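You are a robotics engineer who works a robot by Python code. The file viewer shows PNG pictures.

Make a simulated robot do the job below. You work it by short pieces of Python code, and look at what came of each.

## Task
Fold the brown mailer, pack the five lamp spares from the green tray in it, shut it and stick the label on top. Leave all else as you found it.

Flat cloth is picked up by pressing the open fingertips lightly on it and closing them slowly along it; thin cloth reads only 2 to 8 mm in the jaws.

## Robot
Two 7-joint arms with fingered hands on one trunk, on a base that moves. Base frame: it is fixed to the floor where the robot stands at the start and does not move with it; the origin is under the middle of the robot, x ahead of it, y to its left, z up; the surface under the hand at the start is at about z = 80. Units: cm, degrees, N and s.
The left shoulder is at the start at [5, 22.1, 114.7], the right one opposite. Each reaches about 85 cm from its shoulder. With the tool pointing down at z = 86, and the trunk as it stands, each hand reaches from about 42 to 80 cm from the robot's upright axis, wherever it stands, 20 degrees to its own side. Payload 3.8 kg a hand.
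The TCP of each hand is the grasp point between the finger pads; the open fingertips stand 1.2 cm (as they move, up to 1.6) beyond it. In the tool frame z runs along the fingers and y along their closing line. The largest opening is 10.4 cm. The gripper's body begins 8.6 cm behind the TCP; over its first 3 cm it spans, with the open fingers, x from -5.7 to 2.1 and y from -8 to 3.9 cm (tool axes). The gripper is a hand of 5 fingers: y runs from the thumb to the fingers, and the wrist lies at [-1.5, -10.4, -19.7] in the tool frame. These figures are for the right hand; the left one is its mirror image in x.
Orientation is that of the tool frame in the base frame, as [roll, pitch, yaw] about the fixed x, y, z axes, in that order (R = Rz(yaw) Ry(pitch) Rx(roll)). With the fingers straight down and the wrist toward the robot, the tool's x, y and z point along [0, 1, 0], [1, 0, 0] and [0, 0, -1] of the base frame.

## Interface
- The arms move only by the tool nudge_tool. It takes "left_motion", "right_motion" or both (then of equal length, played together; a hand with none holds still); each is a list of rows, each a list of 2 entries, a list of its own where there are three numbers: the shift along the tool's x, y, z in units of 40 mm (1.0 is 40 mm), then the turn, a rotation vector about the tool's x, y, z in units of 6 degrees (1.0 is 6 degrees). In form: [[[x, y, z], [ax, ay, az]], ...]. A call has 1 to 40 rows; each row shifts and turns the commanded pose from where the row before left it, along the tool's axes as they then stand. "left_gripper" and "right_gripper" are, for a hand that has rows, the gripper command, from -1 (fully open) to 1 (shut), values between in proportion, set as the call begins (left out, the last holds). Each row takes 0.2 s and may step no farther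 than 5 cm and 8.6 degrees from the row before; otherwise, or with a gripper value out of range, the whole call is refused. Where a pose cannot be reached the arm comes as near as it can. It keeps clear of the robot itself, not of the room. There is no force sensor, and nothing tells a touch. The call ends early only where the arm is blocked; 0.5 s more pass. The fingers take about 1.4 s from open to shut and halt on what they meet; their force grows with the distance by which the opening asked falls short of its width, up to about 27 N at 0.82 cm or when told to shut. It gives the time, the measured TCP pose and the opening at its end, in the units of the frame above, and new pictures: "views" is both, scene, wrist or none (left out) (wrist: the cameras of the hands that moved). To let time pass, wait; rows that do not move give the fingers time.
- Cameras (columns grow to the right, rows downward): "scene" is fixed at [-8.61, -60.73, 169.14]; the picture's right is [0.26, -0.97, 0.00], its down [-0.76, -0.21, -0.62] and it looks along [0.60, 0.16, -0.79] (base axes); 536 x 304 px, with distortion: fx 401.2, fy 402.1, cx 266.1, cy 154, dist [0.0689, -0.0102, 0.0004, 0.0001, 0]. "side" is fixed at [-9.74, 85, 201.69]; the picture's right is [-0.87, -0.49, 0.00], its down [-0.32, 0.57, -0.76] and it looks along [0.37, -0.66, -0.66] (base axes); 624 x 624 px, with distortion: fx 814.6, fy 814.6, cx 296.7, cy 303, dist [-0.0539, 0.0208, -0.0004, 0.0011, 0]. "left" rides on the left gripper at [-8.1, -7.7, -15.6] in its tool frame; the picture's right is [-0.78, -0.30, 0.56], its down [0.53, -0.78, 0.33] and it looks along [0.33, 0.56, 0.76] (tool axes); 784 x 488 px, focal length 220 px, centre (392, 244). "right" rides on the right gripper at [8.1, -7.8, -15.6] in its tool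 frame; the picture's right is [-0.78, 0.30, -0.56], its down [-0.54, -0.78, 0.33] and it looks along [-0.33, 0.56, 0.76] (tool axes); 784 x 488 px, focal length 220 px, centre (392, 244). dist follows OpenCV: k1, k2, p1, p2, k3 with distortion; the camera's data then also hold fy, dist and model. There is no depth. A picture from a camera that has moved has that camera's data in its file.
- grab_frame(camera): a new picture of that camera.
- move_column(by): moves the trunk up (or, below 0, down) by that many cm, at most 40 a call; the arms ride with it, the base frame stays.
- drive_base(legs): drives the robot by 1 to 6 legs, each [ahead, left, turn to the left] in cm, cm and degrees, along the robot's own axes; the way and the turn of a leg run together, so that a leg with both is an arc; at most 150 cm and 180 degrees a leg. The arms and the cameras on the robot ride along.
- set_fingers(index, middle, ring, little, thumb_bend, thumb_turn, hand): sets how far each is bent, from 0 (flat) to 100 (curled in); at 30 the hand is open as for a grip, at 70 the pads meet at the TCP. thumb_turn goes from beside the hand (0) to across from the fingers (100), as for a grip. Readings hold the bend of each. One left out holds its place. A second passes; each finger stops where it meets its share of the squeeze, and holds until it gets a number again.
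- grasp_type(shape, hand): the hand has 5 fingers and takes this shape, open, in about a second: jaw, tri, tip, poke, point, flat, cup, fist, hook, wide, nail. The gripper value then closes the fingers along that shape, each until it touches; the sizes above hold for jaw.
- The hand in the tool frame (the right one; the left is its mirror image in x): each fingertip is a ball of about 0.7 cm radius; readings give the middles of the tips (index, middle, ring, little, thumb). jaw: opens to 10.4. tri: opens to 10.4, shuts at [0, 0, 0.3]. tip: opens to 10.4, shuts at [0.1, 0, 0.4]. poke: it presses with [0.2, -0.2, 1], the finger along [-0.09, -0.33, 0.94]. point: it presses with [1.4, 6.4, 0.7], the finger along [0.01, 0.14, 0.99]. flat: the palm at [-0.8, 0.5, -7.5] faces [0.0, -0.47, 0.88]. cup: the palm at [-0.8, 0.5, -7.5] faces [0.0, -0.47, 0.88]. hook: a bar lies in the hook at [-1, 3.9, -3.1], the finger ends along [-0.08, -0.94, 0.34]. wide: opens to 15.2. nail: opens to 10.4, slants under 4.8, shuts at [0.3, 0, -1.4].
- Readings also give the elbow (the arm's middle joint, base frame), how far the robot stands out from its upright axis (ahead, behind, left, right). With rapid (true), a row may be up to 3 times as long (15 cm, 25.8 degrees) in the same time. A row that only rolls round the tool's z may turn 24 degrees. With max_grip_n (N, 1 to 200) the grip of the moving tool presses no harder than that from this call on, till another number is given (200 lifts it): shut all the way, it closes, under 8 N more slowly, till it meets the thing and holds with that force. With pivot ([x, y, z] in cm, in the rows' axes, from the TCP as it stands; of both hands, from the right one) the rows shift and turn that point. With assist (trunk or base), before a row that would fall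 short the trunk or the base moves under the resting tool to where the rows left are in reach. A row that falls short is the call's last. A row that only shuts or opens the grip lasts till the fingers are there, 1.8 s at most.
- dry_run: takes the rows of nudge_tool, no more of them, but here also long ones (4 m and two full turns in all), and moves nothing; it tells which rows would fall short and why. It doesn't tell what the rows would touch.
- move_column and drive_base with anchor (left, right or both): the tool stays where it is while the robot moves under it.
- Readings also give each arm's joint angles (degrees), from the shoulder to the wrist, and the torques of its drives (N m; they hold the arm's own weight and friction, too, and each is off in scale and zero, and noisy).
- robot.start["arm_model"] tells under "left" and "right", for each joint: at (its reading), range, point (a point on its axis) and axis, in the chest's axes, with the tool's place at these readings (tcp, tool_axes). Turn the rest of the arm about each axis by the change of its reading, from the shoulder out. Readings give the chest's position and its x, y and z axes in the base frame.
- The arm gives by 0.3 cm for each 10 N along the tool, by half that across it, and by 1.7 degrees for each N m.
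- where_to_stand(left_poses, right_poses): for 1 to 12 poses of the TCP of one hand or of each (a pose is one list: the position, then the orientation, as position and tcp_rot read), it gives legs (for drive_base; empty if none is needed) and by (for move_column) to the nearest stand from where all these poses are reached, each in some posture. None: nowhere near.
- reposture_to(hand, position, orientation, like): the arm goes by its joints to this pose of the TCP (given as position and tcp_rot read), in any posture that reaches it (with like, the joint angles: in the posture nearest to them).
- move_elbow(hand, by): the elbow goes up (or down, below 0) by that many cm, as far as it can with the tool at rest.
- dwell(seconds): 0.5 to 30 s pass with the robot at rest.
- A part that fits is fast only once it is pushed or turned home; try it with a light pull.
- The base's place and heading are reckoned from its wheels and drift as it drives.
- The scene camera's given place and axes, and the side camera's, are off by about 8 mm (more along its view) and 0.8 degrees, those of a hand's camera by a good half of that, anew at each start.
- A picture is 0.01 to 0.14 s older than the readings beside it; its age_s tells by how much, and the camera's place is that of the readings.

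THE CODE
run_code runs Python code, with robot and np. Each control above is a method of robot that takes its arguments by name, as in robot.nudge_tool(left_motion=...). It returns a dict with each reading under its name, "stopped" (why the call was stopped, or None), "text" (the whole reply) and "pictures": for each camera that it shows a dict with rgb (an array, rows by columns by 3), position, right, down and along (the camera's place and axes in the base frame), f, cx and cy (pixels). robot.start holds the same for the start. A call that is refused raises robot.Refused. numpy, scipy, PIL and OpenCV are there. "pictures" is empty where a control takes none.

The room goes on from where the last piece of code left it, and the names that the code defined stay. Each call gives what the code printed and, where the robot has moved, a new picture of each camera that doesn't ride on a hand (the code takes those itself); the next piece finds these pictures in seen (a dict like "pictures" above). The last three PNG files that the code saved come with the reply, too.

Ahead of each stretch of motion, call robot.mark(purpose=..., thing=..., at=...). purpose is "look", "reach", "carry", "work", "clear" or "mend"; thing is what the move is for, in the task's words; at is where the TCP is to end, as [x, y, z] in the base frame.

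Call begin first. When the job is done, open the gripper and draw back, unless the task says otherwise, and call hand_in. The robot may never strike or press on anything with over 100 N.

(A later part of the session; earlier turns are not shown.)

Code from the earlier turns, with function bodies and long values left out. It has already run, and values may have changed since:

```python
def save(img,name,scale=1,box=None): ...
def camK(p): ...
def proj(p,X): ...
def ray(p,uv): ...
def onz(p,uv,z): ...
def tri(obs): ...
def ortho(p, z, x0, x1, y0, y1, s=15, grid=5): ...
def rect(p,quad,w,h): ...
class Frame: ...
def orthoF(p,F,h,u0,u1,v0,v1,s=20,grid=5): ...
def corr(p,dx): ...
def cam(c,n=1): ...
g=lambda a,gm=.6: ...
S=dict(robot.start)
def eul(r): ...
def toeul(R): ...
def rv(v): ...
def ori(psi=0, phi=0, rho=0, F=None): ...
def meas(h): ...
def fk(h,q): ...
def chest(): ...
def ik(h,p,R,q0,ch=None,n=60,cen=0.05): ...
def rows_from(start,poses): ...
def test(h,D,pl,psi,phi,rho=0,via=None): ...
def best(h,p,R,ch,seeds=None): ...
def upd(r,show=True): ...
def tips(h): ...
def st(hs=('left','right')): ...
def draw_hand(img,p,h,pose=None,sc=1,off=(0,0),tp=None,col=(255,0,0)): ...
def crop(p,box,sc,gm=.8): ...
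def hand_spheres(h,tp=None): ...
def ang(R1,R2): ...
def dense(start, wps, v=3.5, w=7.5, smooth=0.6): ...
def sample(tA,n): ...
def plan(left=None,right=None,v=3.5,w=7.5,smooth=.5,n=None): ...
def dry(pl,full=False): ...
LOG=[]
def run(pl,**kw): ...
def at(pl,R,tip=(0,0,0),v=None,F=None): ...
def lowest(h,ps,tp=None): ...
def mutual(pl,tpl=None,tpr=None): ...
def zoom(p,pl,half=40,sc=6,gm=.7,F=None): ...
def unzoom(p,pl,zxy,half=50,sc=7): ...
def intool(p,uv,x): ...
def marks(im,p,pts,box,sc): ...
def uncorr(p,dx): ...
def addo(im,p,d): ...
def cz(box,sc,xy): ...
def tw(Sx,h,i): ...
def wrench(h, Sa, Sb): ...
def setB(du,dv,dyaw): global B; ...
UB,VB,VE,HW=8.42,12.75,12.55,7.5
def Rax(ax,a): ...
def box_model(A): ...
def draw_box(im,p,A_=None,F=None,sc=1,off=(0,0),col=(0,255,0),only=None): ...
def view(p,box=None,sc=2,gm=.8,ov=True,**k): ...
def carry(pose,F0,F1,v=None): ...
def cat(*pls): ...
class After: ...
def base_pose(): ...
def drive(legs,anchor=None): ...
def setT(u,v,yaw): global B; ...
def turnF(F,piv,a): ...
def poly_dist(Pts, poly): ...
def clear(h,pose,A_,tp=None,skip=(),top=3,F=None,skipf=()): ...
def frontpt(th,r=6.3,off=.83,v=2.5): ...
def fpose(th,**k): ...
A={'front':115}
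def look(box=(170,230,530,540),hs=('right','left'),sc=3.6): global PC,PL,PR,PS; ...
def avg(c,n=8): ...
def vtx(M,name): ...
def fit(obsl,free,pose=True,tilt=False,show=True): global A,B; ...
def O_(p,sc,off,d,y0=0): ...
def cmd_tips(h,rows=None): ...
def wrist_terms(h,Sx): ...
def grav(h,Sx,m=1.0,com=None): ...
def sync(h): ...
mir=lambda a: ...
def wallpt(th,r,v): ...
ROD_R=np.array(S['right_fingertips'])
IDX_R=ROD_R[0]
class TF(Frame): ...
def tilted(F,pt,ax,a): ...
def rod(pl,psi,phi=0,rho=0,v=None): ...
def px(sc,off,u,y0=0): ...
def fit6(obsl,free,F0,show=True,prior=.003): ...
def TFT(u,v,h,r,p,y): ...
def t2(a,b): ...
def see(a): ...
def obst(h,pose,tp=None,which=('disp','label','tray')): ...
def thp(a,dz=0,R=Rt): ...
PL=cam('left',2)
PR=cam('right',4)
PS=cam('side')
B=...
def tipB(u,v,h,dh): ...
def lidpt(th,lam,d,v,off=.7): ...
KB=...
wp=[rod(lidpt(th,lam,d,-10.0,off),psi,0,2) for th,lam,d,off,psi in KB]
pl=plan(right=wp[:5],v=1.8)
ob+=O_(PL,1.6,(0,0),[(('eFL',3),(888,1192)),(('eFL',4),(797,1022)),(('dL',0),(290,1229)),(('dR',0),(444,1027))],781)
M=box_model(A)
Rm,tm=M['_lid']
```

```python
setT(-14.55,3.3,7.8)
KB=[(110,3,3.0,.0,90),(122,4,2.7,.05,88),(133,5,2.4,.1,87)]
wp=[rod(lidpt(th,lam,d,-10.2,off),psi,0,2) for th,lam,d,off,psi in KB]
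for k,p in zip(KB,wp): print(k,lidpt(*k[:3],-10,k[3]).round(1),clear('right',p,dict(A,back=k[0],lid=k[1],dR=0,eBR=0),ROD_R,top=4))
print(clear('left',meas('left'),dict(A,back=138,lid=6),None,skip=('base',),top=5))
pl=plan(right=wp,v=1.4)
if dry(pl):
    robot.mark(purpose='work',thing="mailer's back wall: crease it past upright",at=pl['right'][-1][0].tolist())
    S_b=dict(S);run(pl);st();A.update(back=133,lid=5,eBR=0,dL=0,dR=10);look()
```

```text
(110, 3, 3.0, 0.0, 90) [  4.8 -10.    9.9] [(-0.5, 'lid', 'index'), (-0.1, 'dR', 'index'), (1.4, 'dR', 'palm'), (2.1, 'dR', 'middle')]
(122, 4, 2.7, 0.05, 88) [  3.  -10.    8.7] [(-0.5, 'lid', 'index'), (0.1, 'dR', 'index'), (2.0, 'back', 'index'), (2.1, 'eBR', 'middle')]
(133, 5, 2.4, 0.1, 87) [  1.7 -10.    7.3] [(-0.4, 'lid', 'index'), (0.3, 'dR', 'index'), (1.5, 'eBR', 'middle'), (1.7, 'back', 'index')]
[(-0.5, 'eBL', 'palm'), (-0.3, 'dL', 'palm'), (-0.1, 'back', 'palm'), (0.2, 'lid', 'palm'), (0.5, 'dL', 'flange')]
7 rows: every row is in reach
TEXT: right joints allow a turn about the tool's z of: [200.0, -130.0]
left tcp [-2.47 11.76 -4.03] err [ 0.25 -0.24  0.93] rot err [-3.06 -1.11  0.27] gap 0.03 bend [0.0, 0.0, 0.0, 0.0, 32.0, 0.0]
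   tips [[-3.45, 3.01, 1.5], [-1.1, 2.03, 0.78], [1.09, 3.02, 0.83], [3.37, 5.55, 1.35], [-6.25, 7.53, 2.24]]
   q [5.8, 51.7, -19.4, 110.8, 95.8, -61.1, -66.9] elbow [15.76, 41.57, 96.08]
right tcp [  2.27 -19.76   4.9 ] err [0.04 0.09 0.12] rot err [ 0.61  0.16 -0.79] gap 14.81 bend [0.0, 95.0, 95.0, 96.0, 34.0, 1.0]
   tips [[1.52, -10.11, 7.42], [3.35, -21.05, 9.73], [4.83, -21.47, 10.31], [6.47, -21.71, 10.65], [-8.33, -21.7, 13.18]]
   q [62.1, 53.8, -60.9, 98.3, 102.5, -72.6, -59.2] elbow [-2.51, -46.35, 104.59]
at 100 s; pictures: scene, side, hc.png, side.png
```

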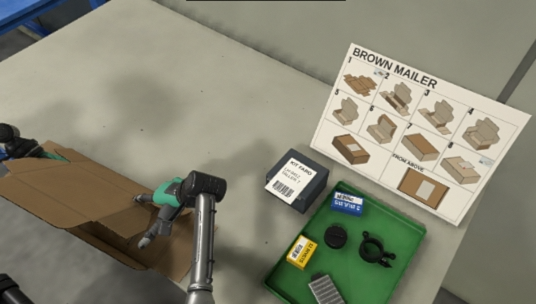

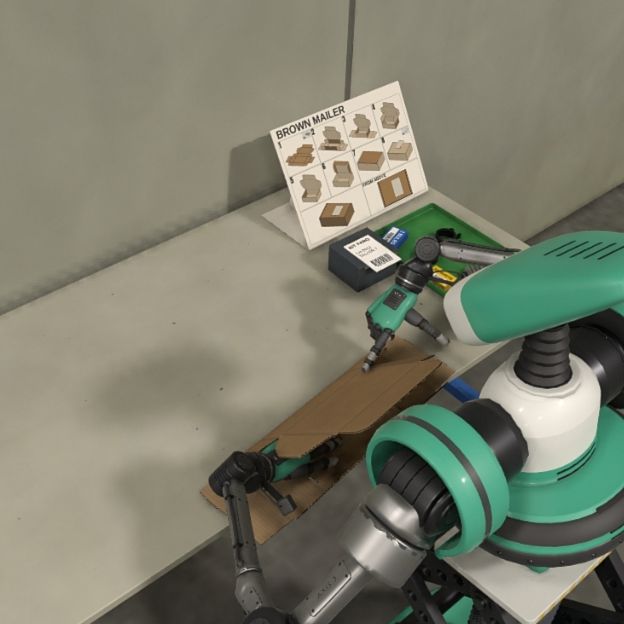

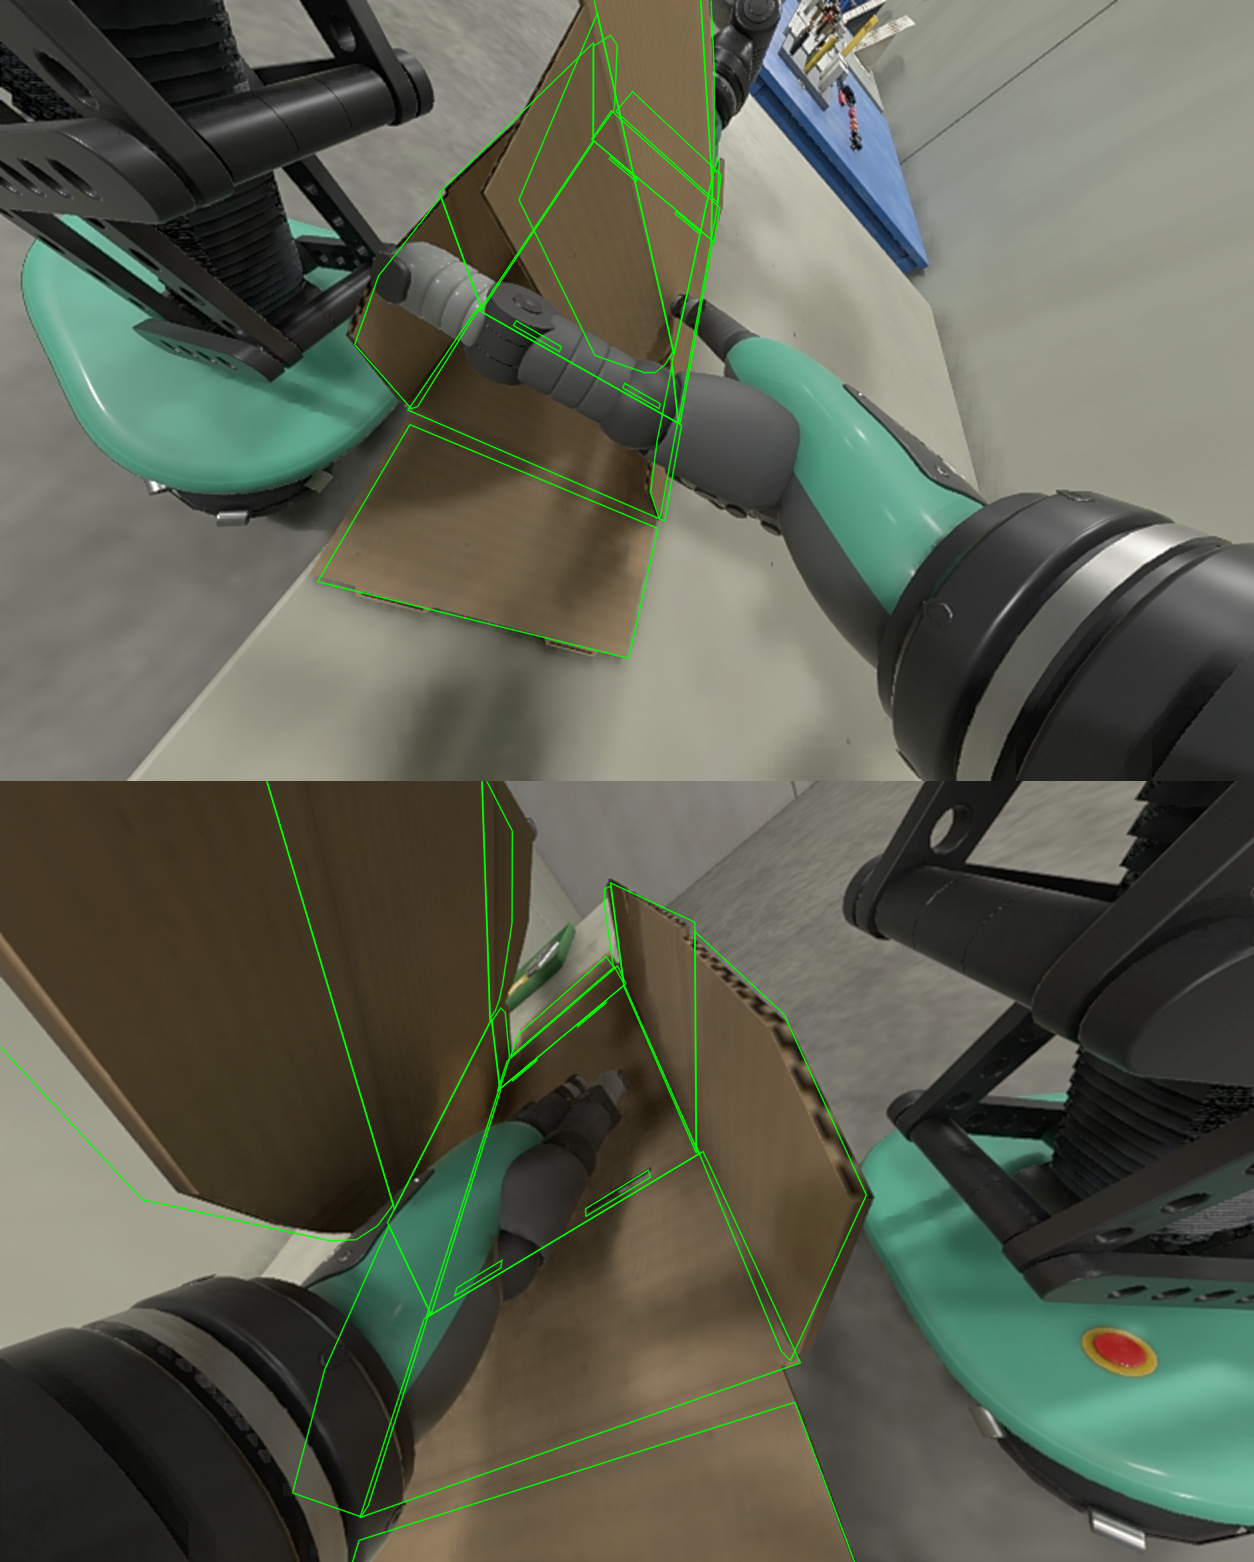

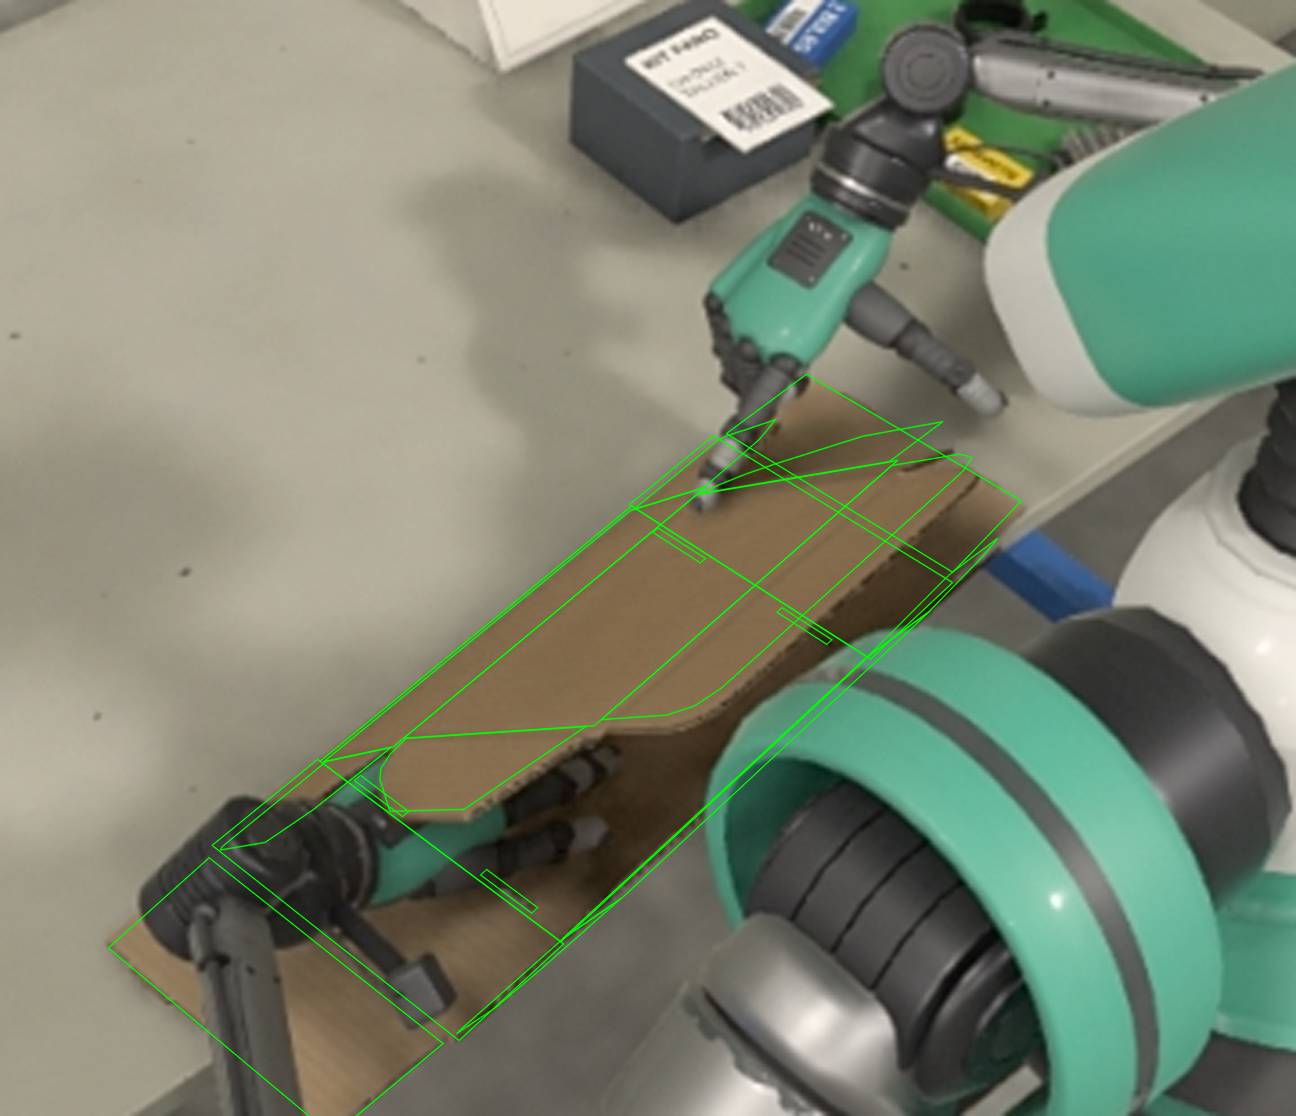

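```python
ob=O_(PS,3.6,(170,230),[(('iR',3),(1024,503)),(('dR',5),(952,450)),(('dL',5),(470,818)),(('dL',6),(606,734)),(('iL',2),(107,940))])
ob+=O_(PR,1.6,(0,0),[(('iR',2),(626,659)),(('iR',3),(313,578)),(('eFR',3),(348,335)),(('dR',5),(482,193)),(('eBR',3),(645,490))])
ob+=O_(PL,1.6,(0,0),[(('eFL',3),(872,1197)),(('dL',4),(178,1191))],781)
fit(ob,['front','back','lid','dR','dL'])
print(wrench('right',S_b,S))
save(np.hstack([crop(PR,(370,160,470,340),4.5),crop(PL,(180,130,380,310),4.5)]),'z1.png')
save(np.vstack([view(PR,sc=1.6),view(PL,sc=1.6)]),'hc.png')
print(clear('left',meas('left'),A,None,skip=('base',),top=5))
```

```text
box in T [-14.68   3.29   0.  ] yaw 7.53 {'front': 62.0, 'back': 134.3, 'lid': 3.8, 'dR': 18.7, 'dL': 2.2, 'eFL': 1.0, 'eFR': 1.8, 'eBR': 0.0} resid [0.1 1.4 0.3 4.9 2.  1.5 1.5 3.1 0.8 0.4 0.3 5.2]
(array([-0.96, -2.48, -4.84]), array([-3.96,  2.54, -1.28, -0.38, -0.81, -0.57, -0.15]))
[(-0.1, 'eBL', 'palm'), (0.1, 'dL', 'palm'), (0.4, 'back', 'palm'), (0.6, 'dL', 'flange'), (0.7, 'lid', 'palm')]
at 100 s; pictures: z1.png, hc.png
```

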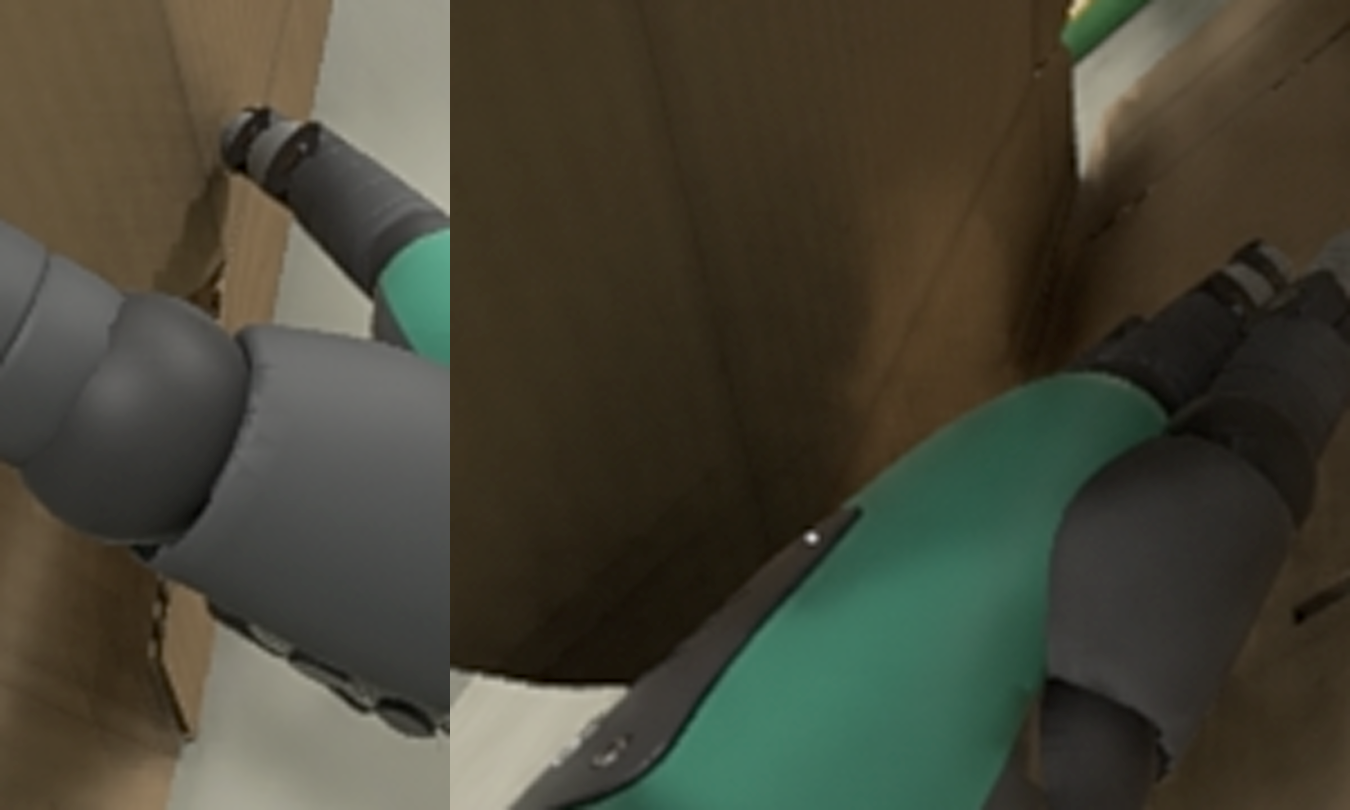

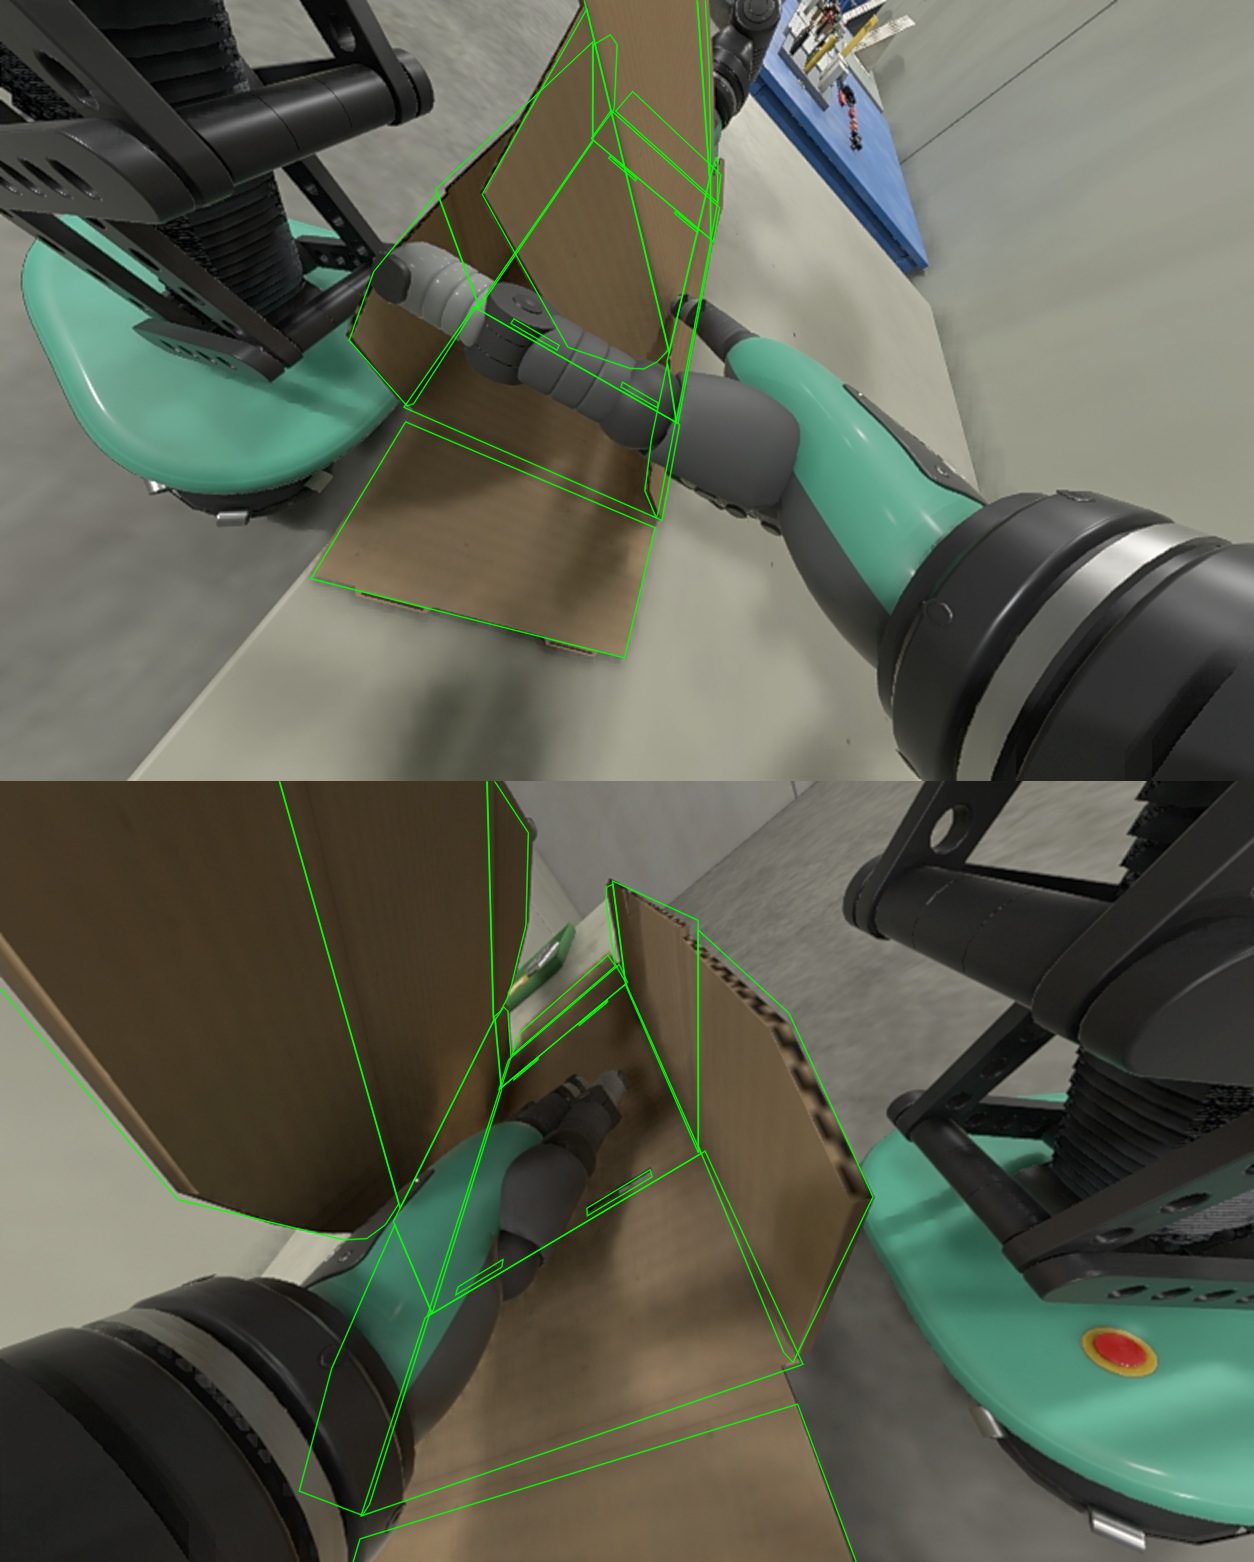

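```python
wp=[rod(lidpt(143,6,2.2,-10.2,.15),87,0,2,.9)]
p1=plan(right=wp,v=1.0)
with After(p1):
    wp=[rod(lidpt(120,0,3,-10.3,.7),88,0,2),rod(lidpt(95,0,3,-10.5,.7),90,0,2),rod(lidpt(72,0,2.8,-11.5,.9),90,0,2),rod(lidpt(62,0,0.5,-14.5,1.0),90,0,2),rod(lidpt(62,0,-3,-18,1.0),88,0,2)]
    p2=plan(right=wp,v=2.6)
for p in p2['right'][-6:]: print(B.l(p[0]+p[1]@IDX_R).round(1),clear('right',p,dict(A,back=70,lid=0),ROD_R,top=2),obst('right',p,ROD_R)[0])
if dry(cat(p1,p2)):
    robot.mark(purpose='work',thing="mailer's back wall: crease it past upright",at=p1['right'][-1][0].tolist())
    run(p1);st(('right',));PRo=cam('right',3);PSo=cam('side');print(wrench('right',S_b,S))
    robot.mark(purpose='reach',thing="mailer's right back ear",at=p2['right'][-1][0].tolist())
    run(p2);st();A.update(back=72,lid=0);look()
    save(view(PRo,sc=1.4,A_=dict(A,back=143,lid=6)),'over.png')
```

```text
[ 12.2 -11.7   9.4] [(-0.3, 'dR', 'index'), (-0.3, 'lid', 'index')] (11.5, 'label', 'flange')
[ 12.9 -13.2   7.9] [(1.3, 'dR', 'index'), (1.4, 'lid', 'index')] (9.5, 'label', 'flange')
[ 12.9 -14.9   6.3] [(1.4, 'eBR', 'index'), (2.4, 'back', 'index')] (7.5, 'label', 'flange')
[ 12.2 -16.5   4.8] [(0.9, 'eBR', 'index'), (3.8, 'back', 'index')] (5.9, 'label', 'palm')
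[ 11.6 -17.8   3.8] [(0.5, 'eBR', 'index'), (3.9, 'sR', 'index')] (4.6, 'label', 'palm')
[ 11.5 -18.    3.6] [(0.4, 'eBR', 'index'), (3.7, 'sR', 'index')] (4.4, 'label', 'palm')
16 rows: every row is in reach
TEXT: right joints allow a turn about the tool's z of: [200.0, -130.0]
right tcp [  1.36 -19.75   3.84] err [0.12 0.1  0.44] rot err [ 1.51  0.11 -0.85] gap 15.09 bend [0.0, 95.0, 95.0, 96.0, 34.0, 1.0]
   tips [[0.92, -9.96, 6.82], [2.44, -21.11, 8.65], [3.92, -21.55, 9.22], [5.56, -21.8, 9.56], [-9.25, -21.81, 12.08]]
   q [59.5, 55.7, -60.6, 100.2, 103.0, -70.3, -60.1] elbow [-3.59, -46.57, 104.28]
(array([ -1.59,  -1.06, -12.36]), array([-7.2 ,  2.63, -4.16,  0.15, -1.37, -0.86, -0.36]))
TEXT: right joints allow a turn about the tool's z of: [240.0, -30.0]
left tcp [-2.35 11.7  -4.01] err [ 0.29 -0.28  0.95] rot err [-2.96 -1.11 -0.14] gap 0.03 bend [0.0, 0.0, 0.0, 0.0, 32.0, 0.0]
   tips [[-3.35, 2.94, 1.5], [-1.0, 2.12, 0.8], [1.24, 3.08, 0.84], [3.47, 5.47, 1.36], [-6.14, 7.47, 2.25]]
   q [6.1, 51.7, -19.5, 110.8, 95.9, -61.5, -67.2] elbow [16.35, 41.34, 95.73]
right tcp [ 12.15 -27.63   1.18] err [-0.09  0.01  0.18] rot err [-0.  -0.   0.2] gap 15.1 bend [0.0, 95.0, 95.0, 96.0, 34.0, 1.0]
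   tips [[11.42, -17.72, 3.91], [13.26, -28.82, 6.02], [14.75, -29.19, 6.61], [16.4, -29.37, 6.96], [1.59, -29.85, 9.45]]
   q [70.2, 37.5, -62.7, 56.9, 103.7, -82.6, -84.0] elbow [5.54, -42.62, 104.44]
at 105 s; pictures: scene, side, hc.png, side.png, over.png
```

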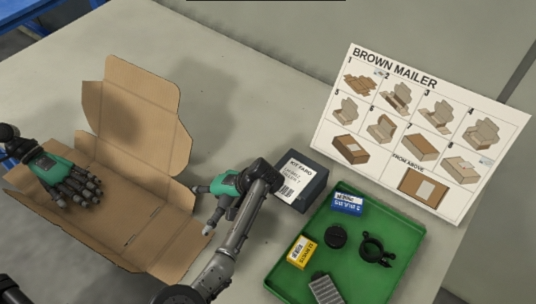

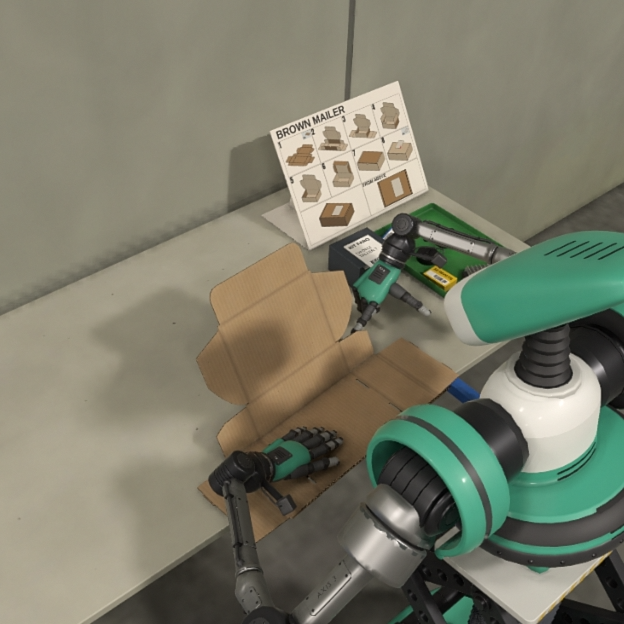

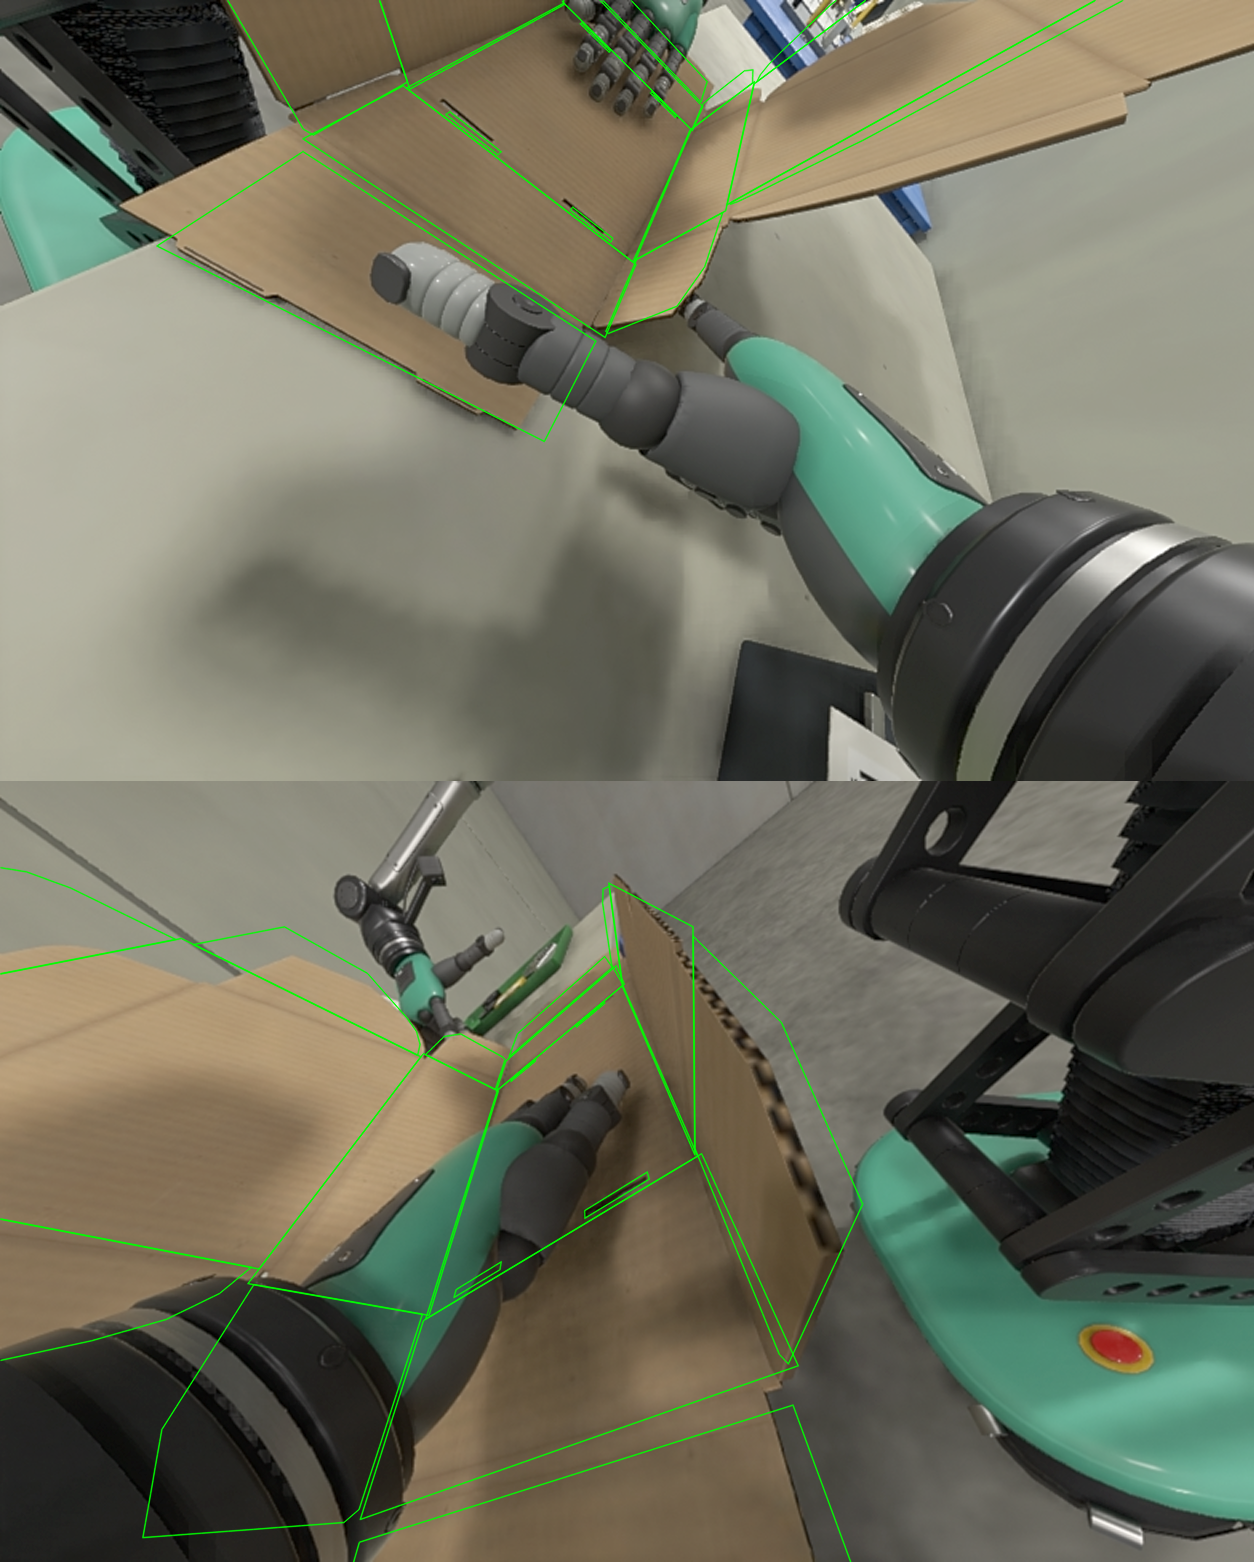

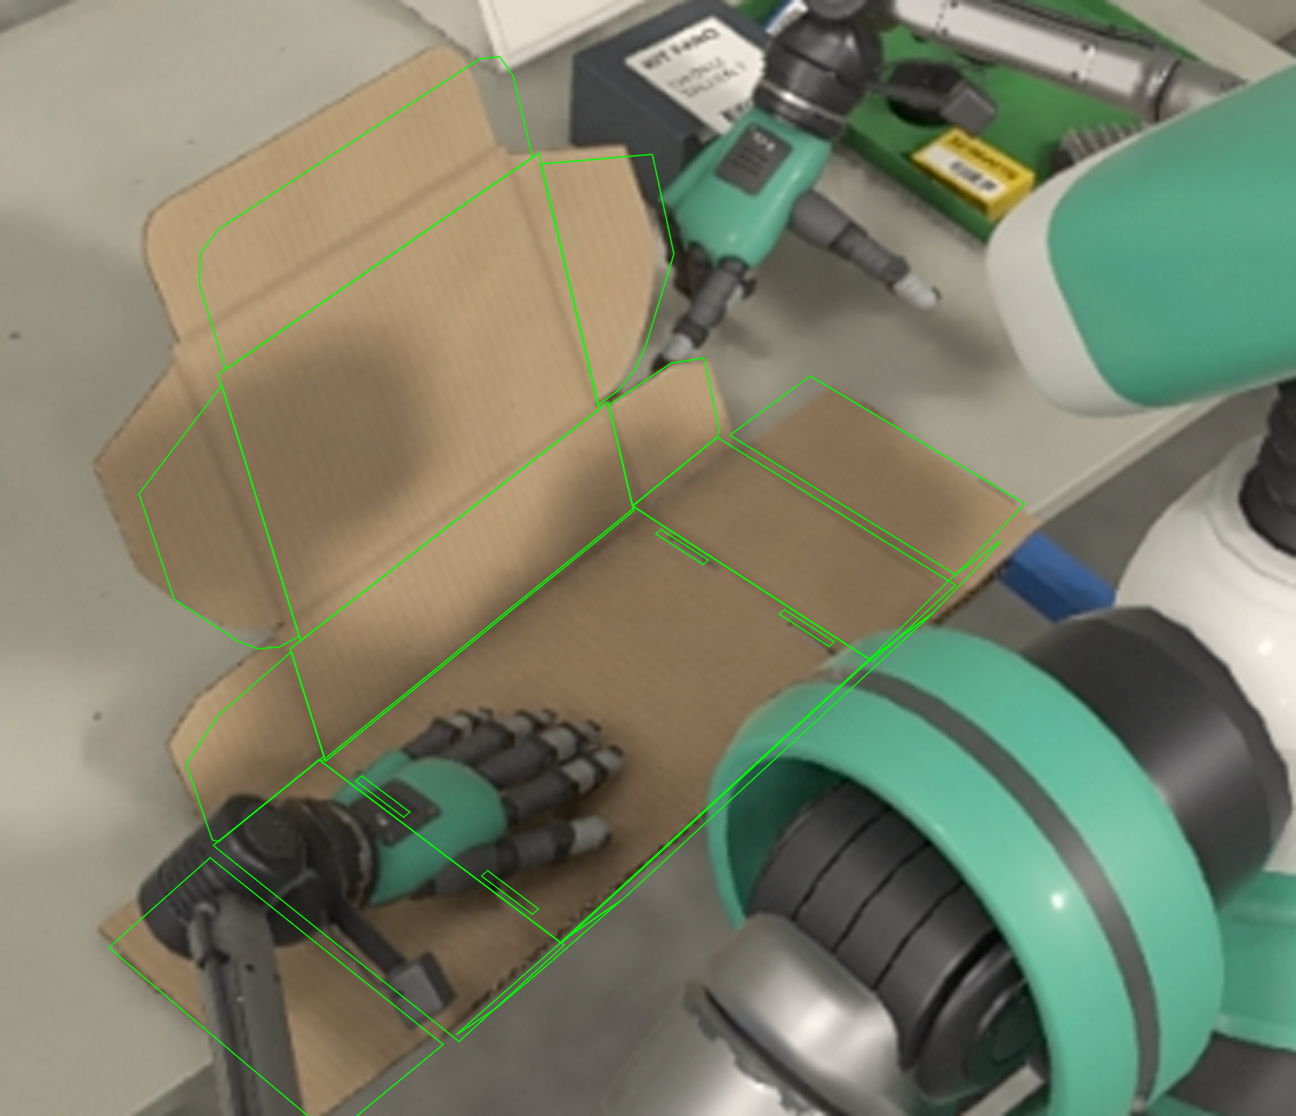

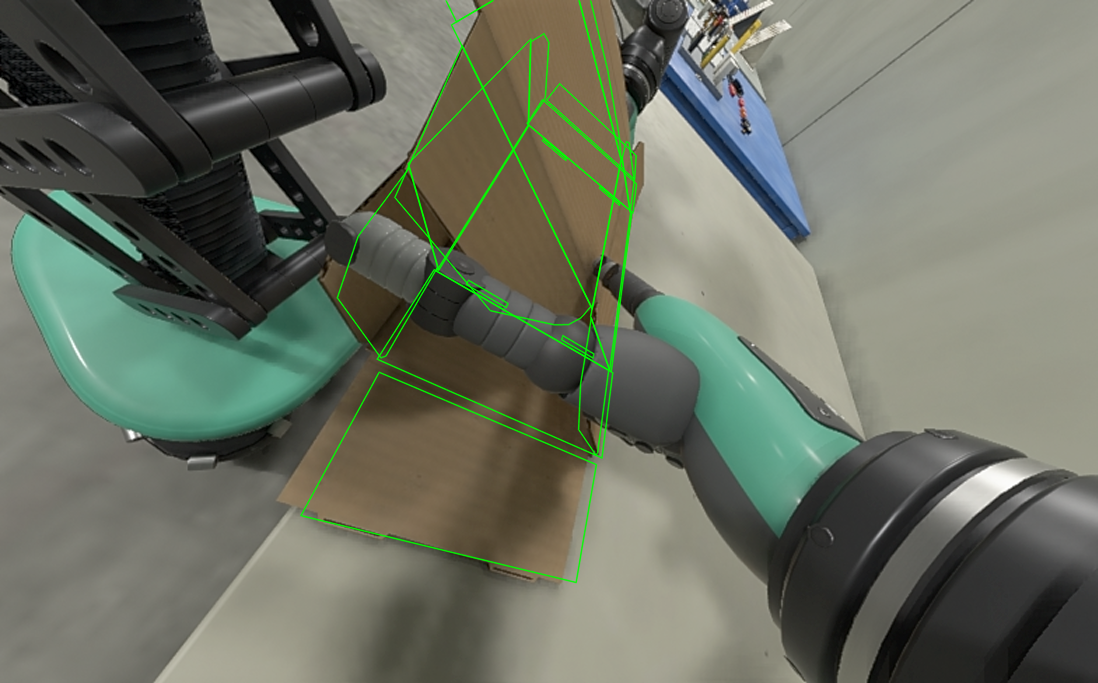

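```python
ob=O_(PS,3.6,(170,230),[(('iR',2),(831,385)),(('iR',3),(1039,519)),(('dR',5),(623,146)),(('dL',5),(95,467)),(('dL',4),(137,567)),(('dL',6),(175,348)),(('iL',2),(98,930)),(('eBR',3),(710,357)),(('eBL',3),(168,745))])
ob+=O_(PR,1.6,(0,0),[(('iR',2),(516,429)),(('iR',3),(120,206)),(('slot-1R',1),(442,100)),(('slot-1R',0),(494,140)),(('slot1R',0),(564,200)),(('slot1R',1),(603,232)),(('dR',5),(1125,120)),(('dR',0),(730,220))])
ob+=O_(PL,1.6,(0,0),[(('eFL',3),(838,1249)),(('dR',5),(292,956))],781)
fit(ob,['front','back','lid','dR','dL','eBR','eBL'])
A['eFL']=0;A['eFR']=0
save(np.vstack([view(PR,sc=1.6),view(PL,sc=1.6)]),'hc.png');save(view(PS,(170,230,530,540),sc=3.6),'side.png')
print(B.l(tips('right')[0]),B.l(tips('left')))
```

```text
box in T [-14.94   3.25   0.  ] yaw 5.31 {'front': 61.7, 'back': 60.7, 'lid': 2.4, 'dR': 15.7, 'dL': -3.1, 'eFL': 1.0, 'eFR': 1.8, 'eBR': 1.2, 'eBL': -2.6} resid [0.3 0.6 0.8 0.7 2.1 4.6 1.5 0.8 0.2 2.9 6.4 2.8 3.7 2.  1.9 0.7 0.4 2.1 2.6]
[ 12.35 -17.25   3.91] [[-3.2   2.82  1.5 ]
 [-0.82  2.09  0.8 ]
 [ 1.37  3.14  0.84]
 [ 3.51  5.62  1.36]
 [-6.17  7.24  2.25]]
at 105 s; pictures: hc.png, side.png
```

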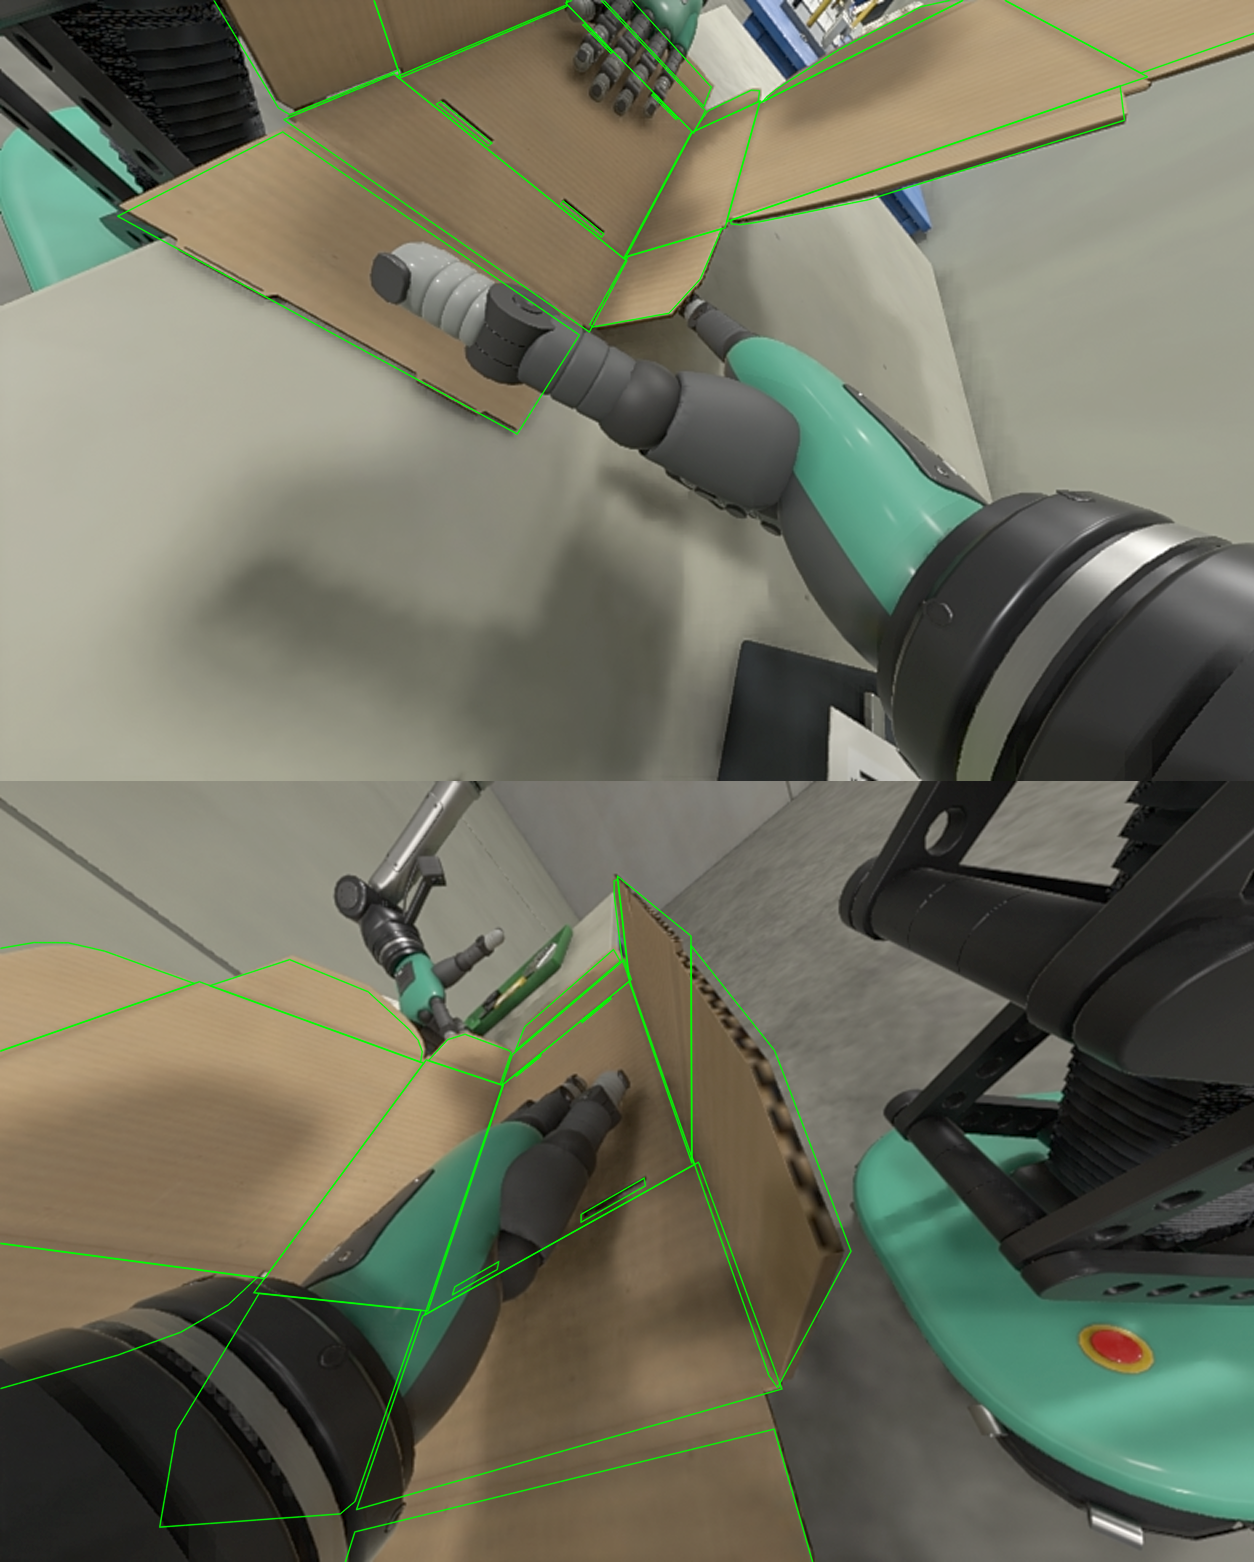

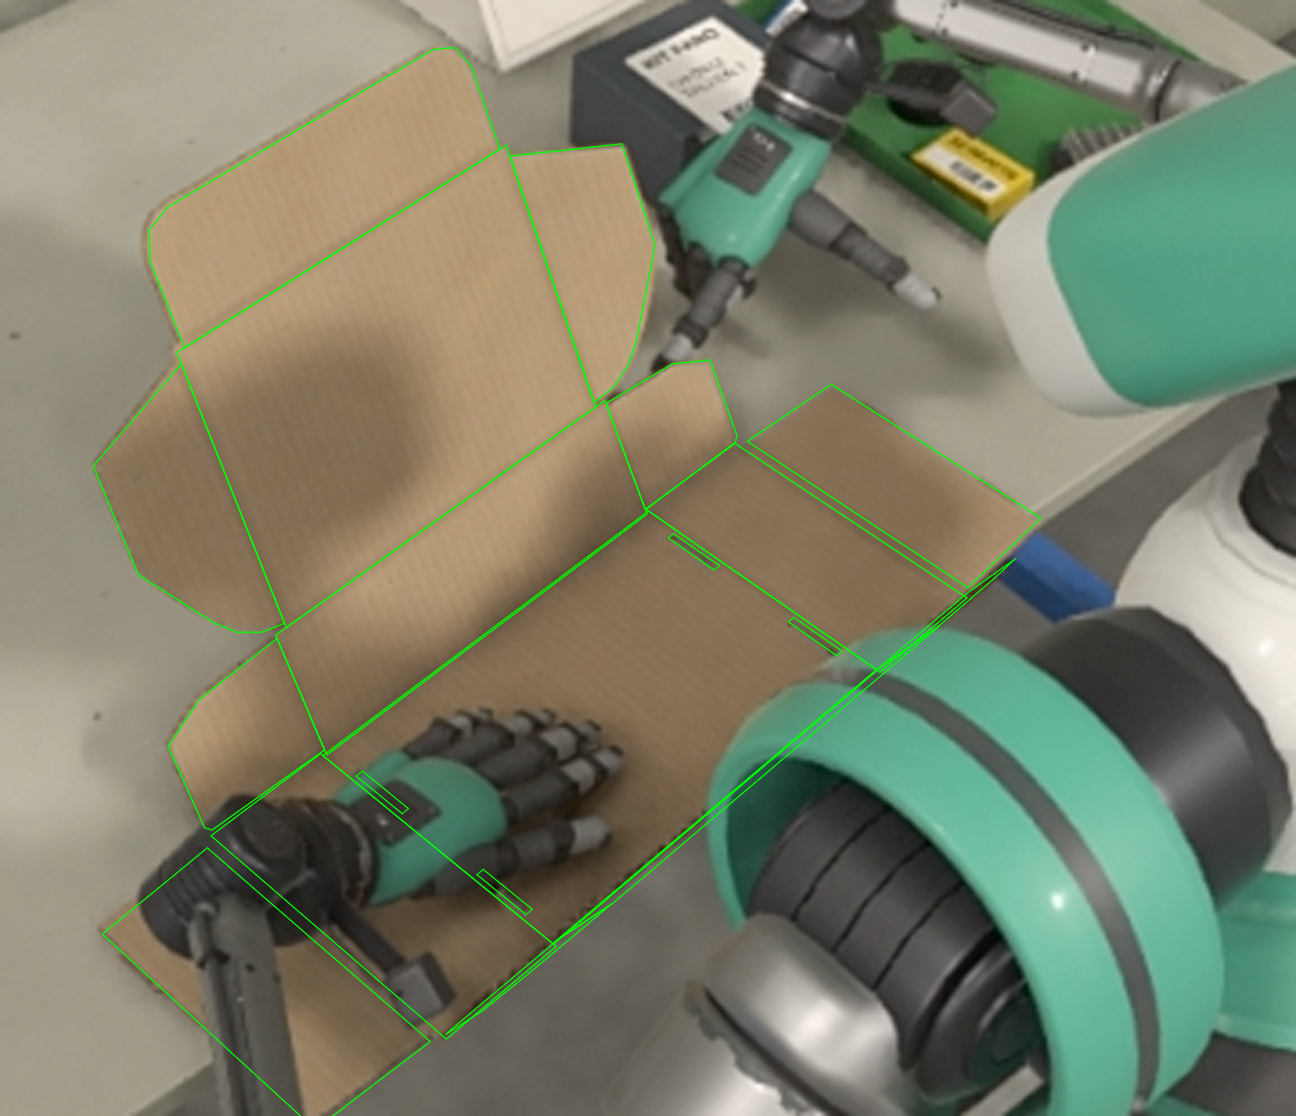

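```python
def earpt(name,w,e,s,r,off=.7):
    k='front' if name[1]=='F' else 'back';su=-1 if name[1]=='F' else 1;sv=1 if name[2]=='L' else -1
    Rm,tm=box_model({k:w,name:e})['_'+name];return Rm@np.array([su*(UB+r),sv*(VE+s),-off])+tm
KE=[(0,62,88,-3,5.5,3.4),(25,67,86,-4,5.8,3.0),(50,67,84,-5,6.0,2.8),(75,65,82,-6,6.2,2.6),(100,62,78,-6,6.3,2.5),(120,60,74,-6,6.3,2.5),(135,58,70,-6,6.3,2.5),(150,56,66,-8,6.3,2.6)]
wp=[rod(earpt('eBR',w,e,s,r),psi,phi,2) for e,w,psi,phi,s,r in KE]
for k,p in zip(KE,wp): print(k,earpt('eBR',k[1],k[0],k[4],k[5]).round(1),clear('right',p,dict(A,back=k[1],eBR=k[0]),ROD_R,top=4),lowest('right',[p],ROD_R),obst('right',p,ROD_R)[0])
pl=plan(right=wp,v=1.8);dry(pl);print(mutual(pl,None,ROD_R))
```

```text
(0, 62, 88, -3, 5.5, 3.4) [ 10.7 -18.    2.7] [(-0.8, 'eBR', 'index'), (2.6, 'sR', 'index'), (3.9, 'iR', 'index'), (3.9, 'eBR', 'middle')] [(2.0, 'index')] (5.4, 'label', 'palm')
(25, 67, 86, -4, 5.8, 3.0) [  8.  -18.1   3.5] [(0.2, 'eBR', 'index'), (2.6, 'sR', 'index'), (3.5, 'iR', 'middle'), (3.7, 'iR', 'index')] [(2.8, 'index')] (8.2, 'label', 'palm')
(50, 67, 84, -5, 6.0, 2.8) [  5.8 -17.    4.3] [(0.2, 'eBR', 'index'), (3.4, 'sR', 'index'), (4.0, 'iR', 'middle'), (4.5, 'iR', 'ring')] [(3.6, 'index')] (11.1, 'label', 'little')
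(75, 65, 82, -6, 6.2, 2.6) [  4.3 -14.9   4.9] [(0.2, 'eBR', 'index'), (4.0, 'sR', 'index'), (4.5, 'base', 'index'), (4.7, 'iR', 'middle')] [(4.2, 'index')] (13.8, 'label', 'little')
(100, 62, 78, -6, 6.3, 2.5) [  4.  -12.2   5.3] [(0.2, 'eBR', 'index'), (4.4, 'base', 'index'), (4.4, 'sR', 'index'), (5.1, 'sR', 'middle')] [(4.6, 'index')] (16.2, 'label', 'little')
(120, 60, 74, -6, 6.3, 2.5) [  4.6 -10.1   5.2] [(0.2, 'eBR', 'index'), (4.3, 'base', 'index'), (4.5, 'dR', 'little'), (4.5, 'dR', 'palm')] [(4.5, 'index')] (17.6, 'label', 'palm')
(135, 58, 70, -6, 6.3, 2.5) [ 5.5 -8.7  4.9] [(0.2, 'eBR', 'index'), (4.0, 'base', 'index'), (4.0, 'dR', 'little'), (4.1, 'dR', 'palm')] [(4.2, 'index')] (18.3, 'label', 'palm')
(150, 56, 66, -8, 6.3, 2.6) [ 6.7 -7.5  4.4] [(0.2, 'eBR', 'index'), (3.0, 'back', 'index'), (3.3, 'dR', 'little'), (3.5, 'base', 'index')] [(3.7, 'index')] (18.9, 'label', 'palm')
13 rows: every row is in reach
(11.6, 12, 'ring', 'index')
at 105 s; pictures: scene, side
```

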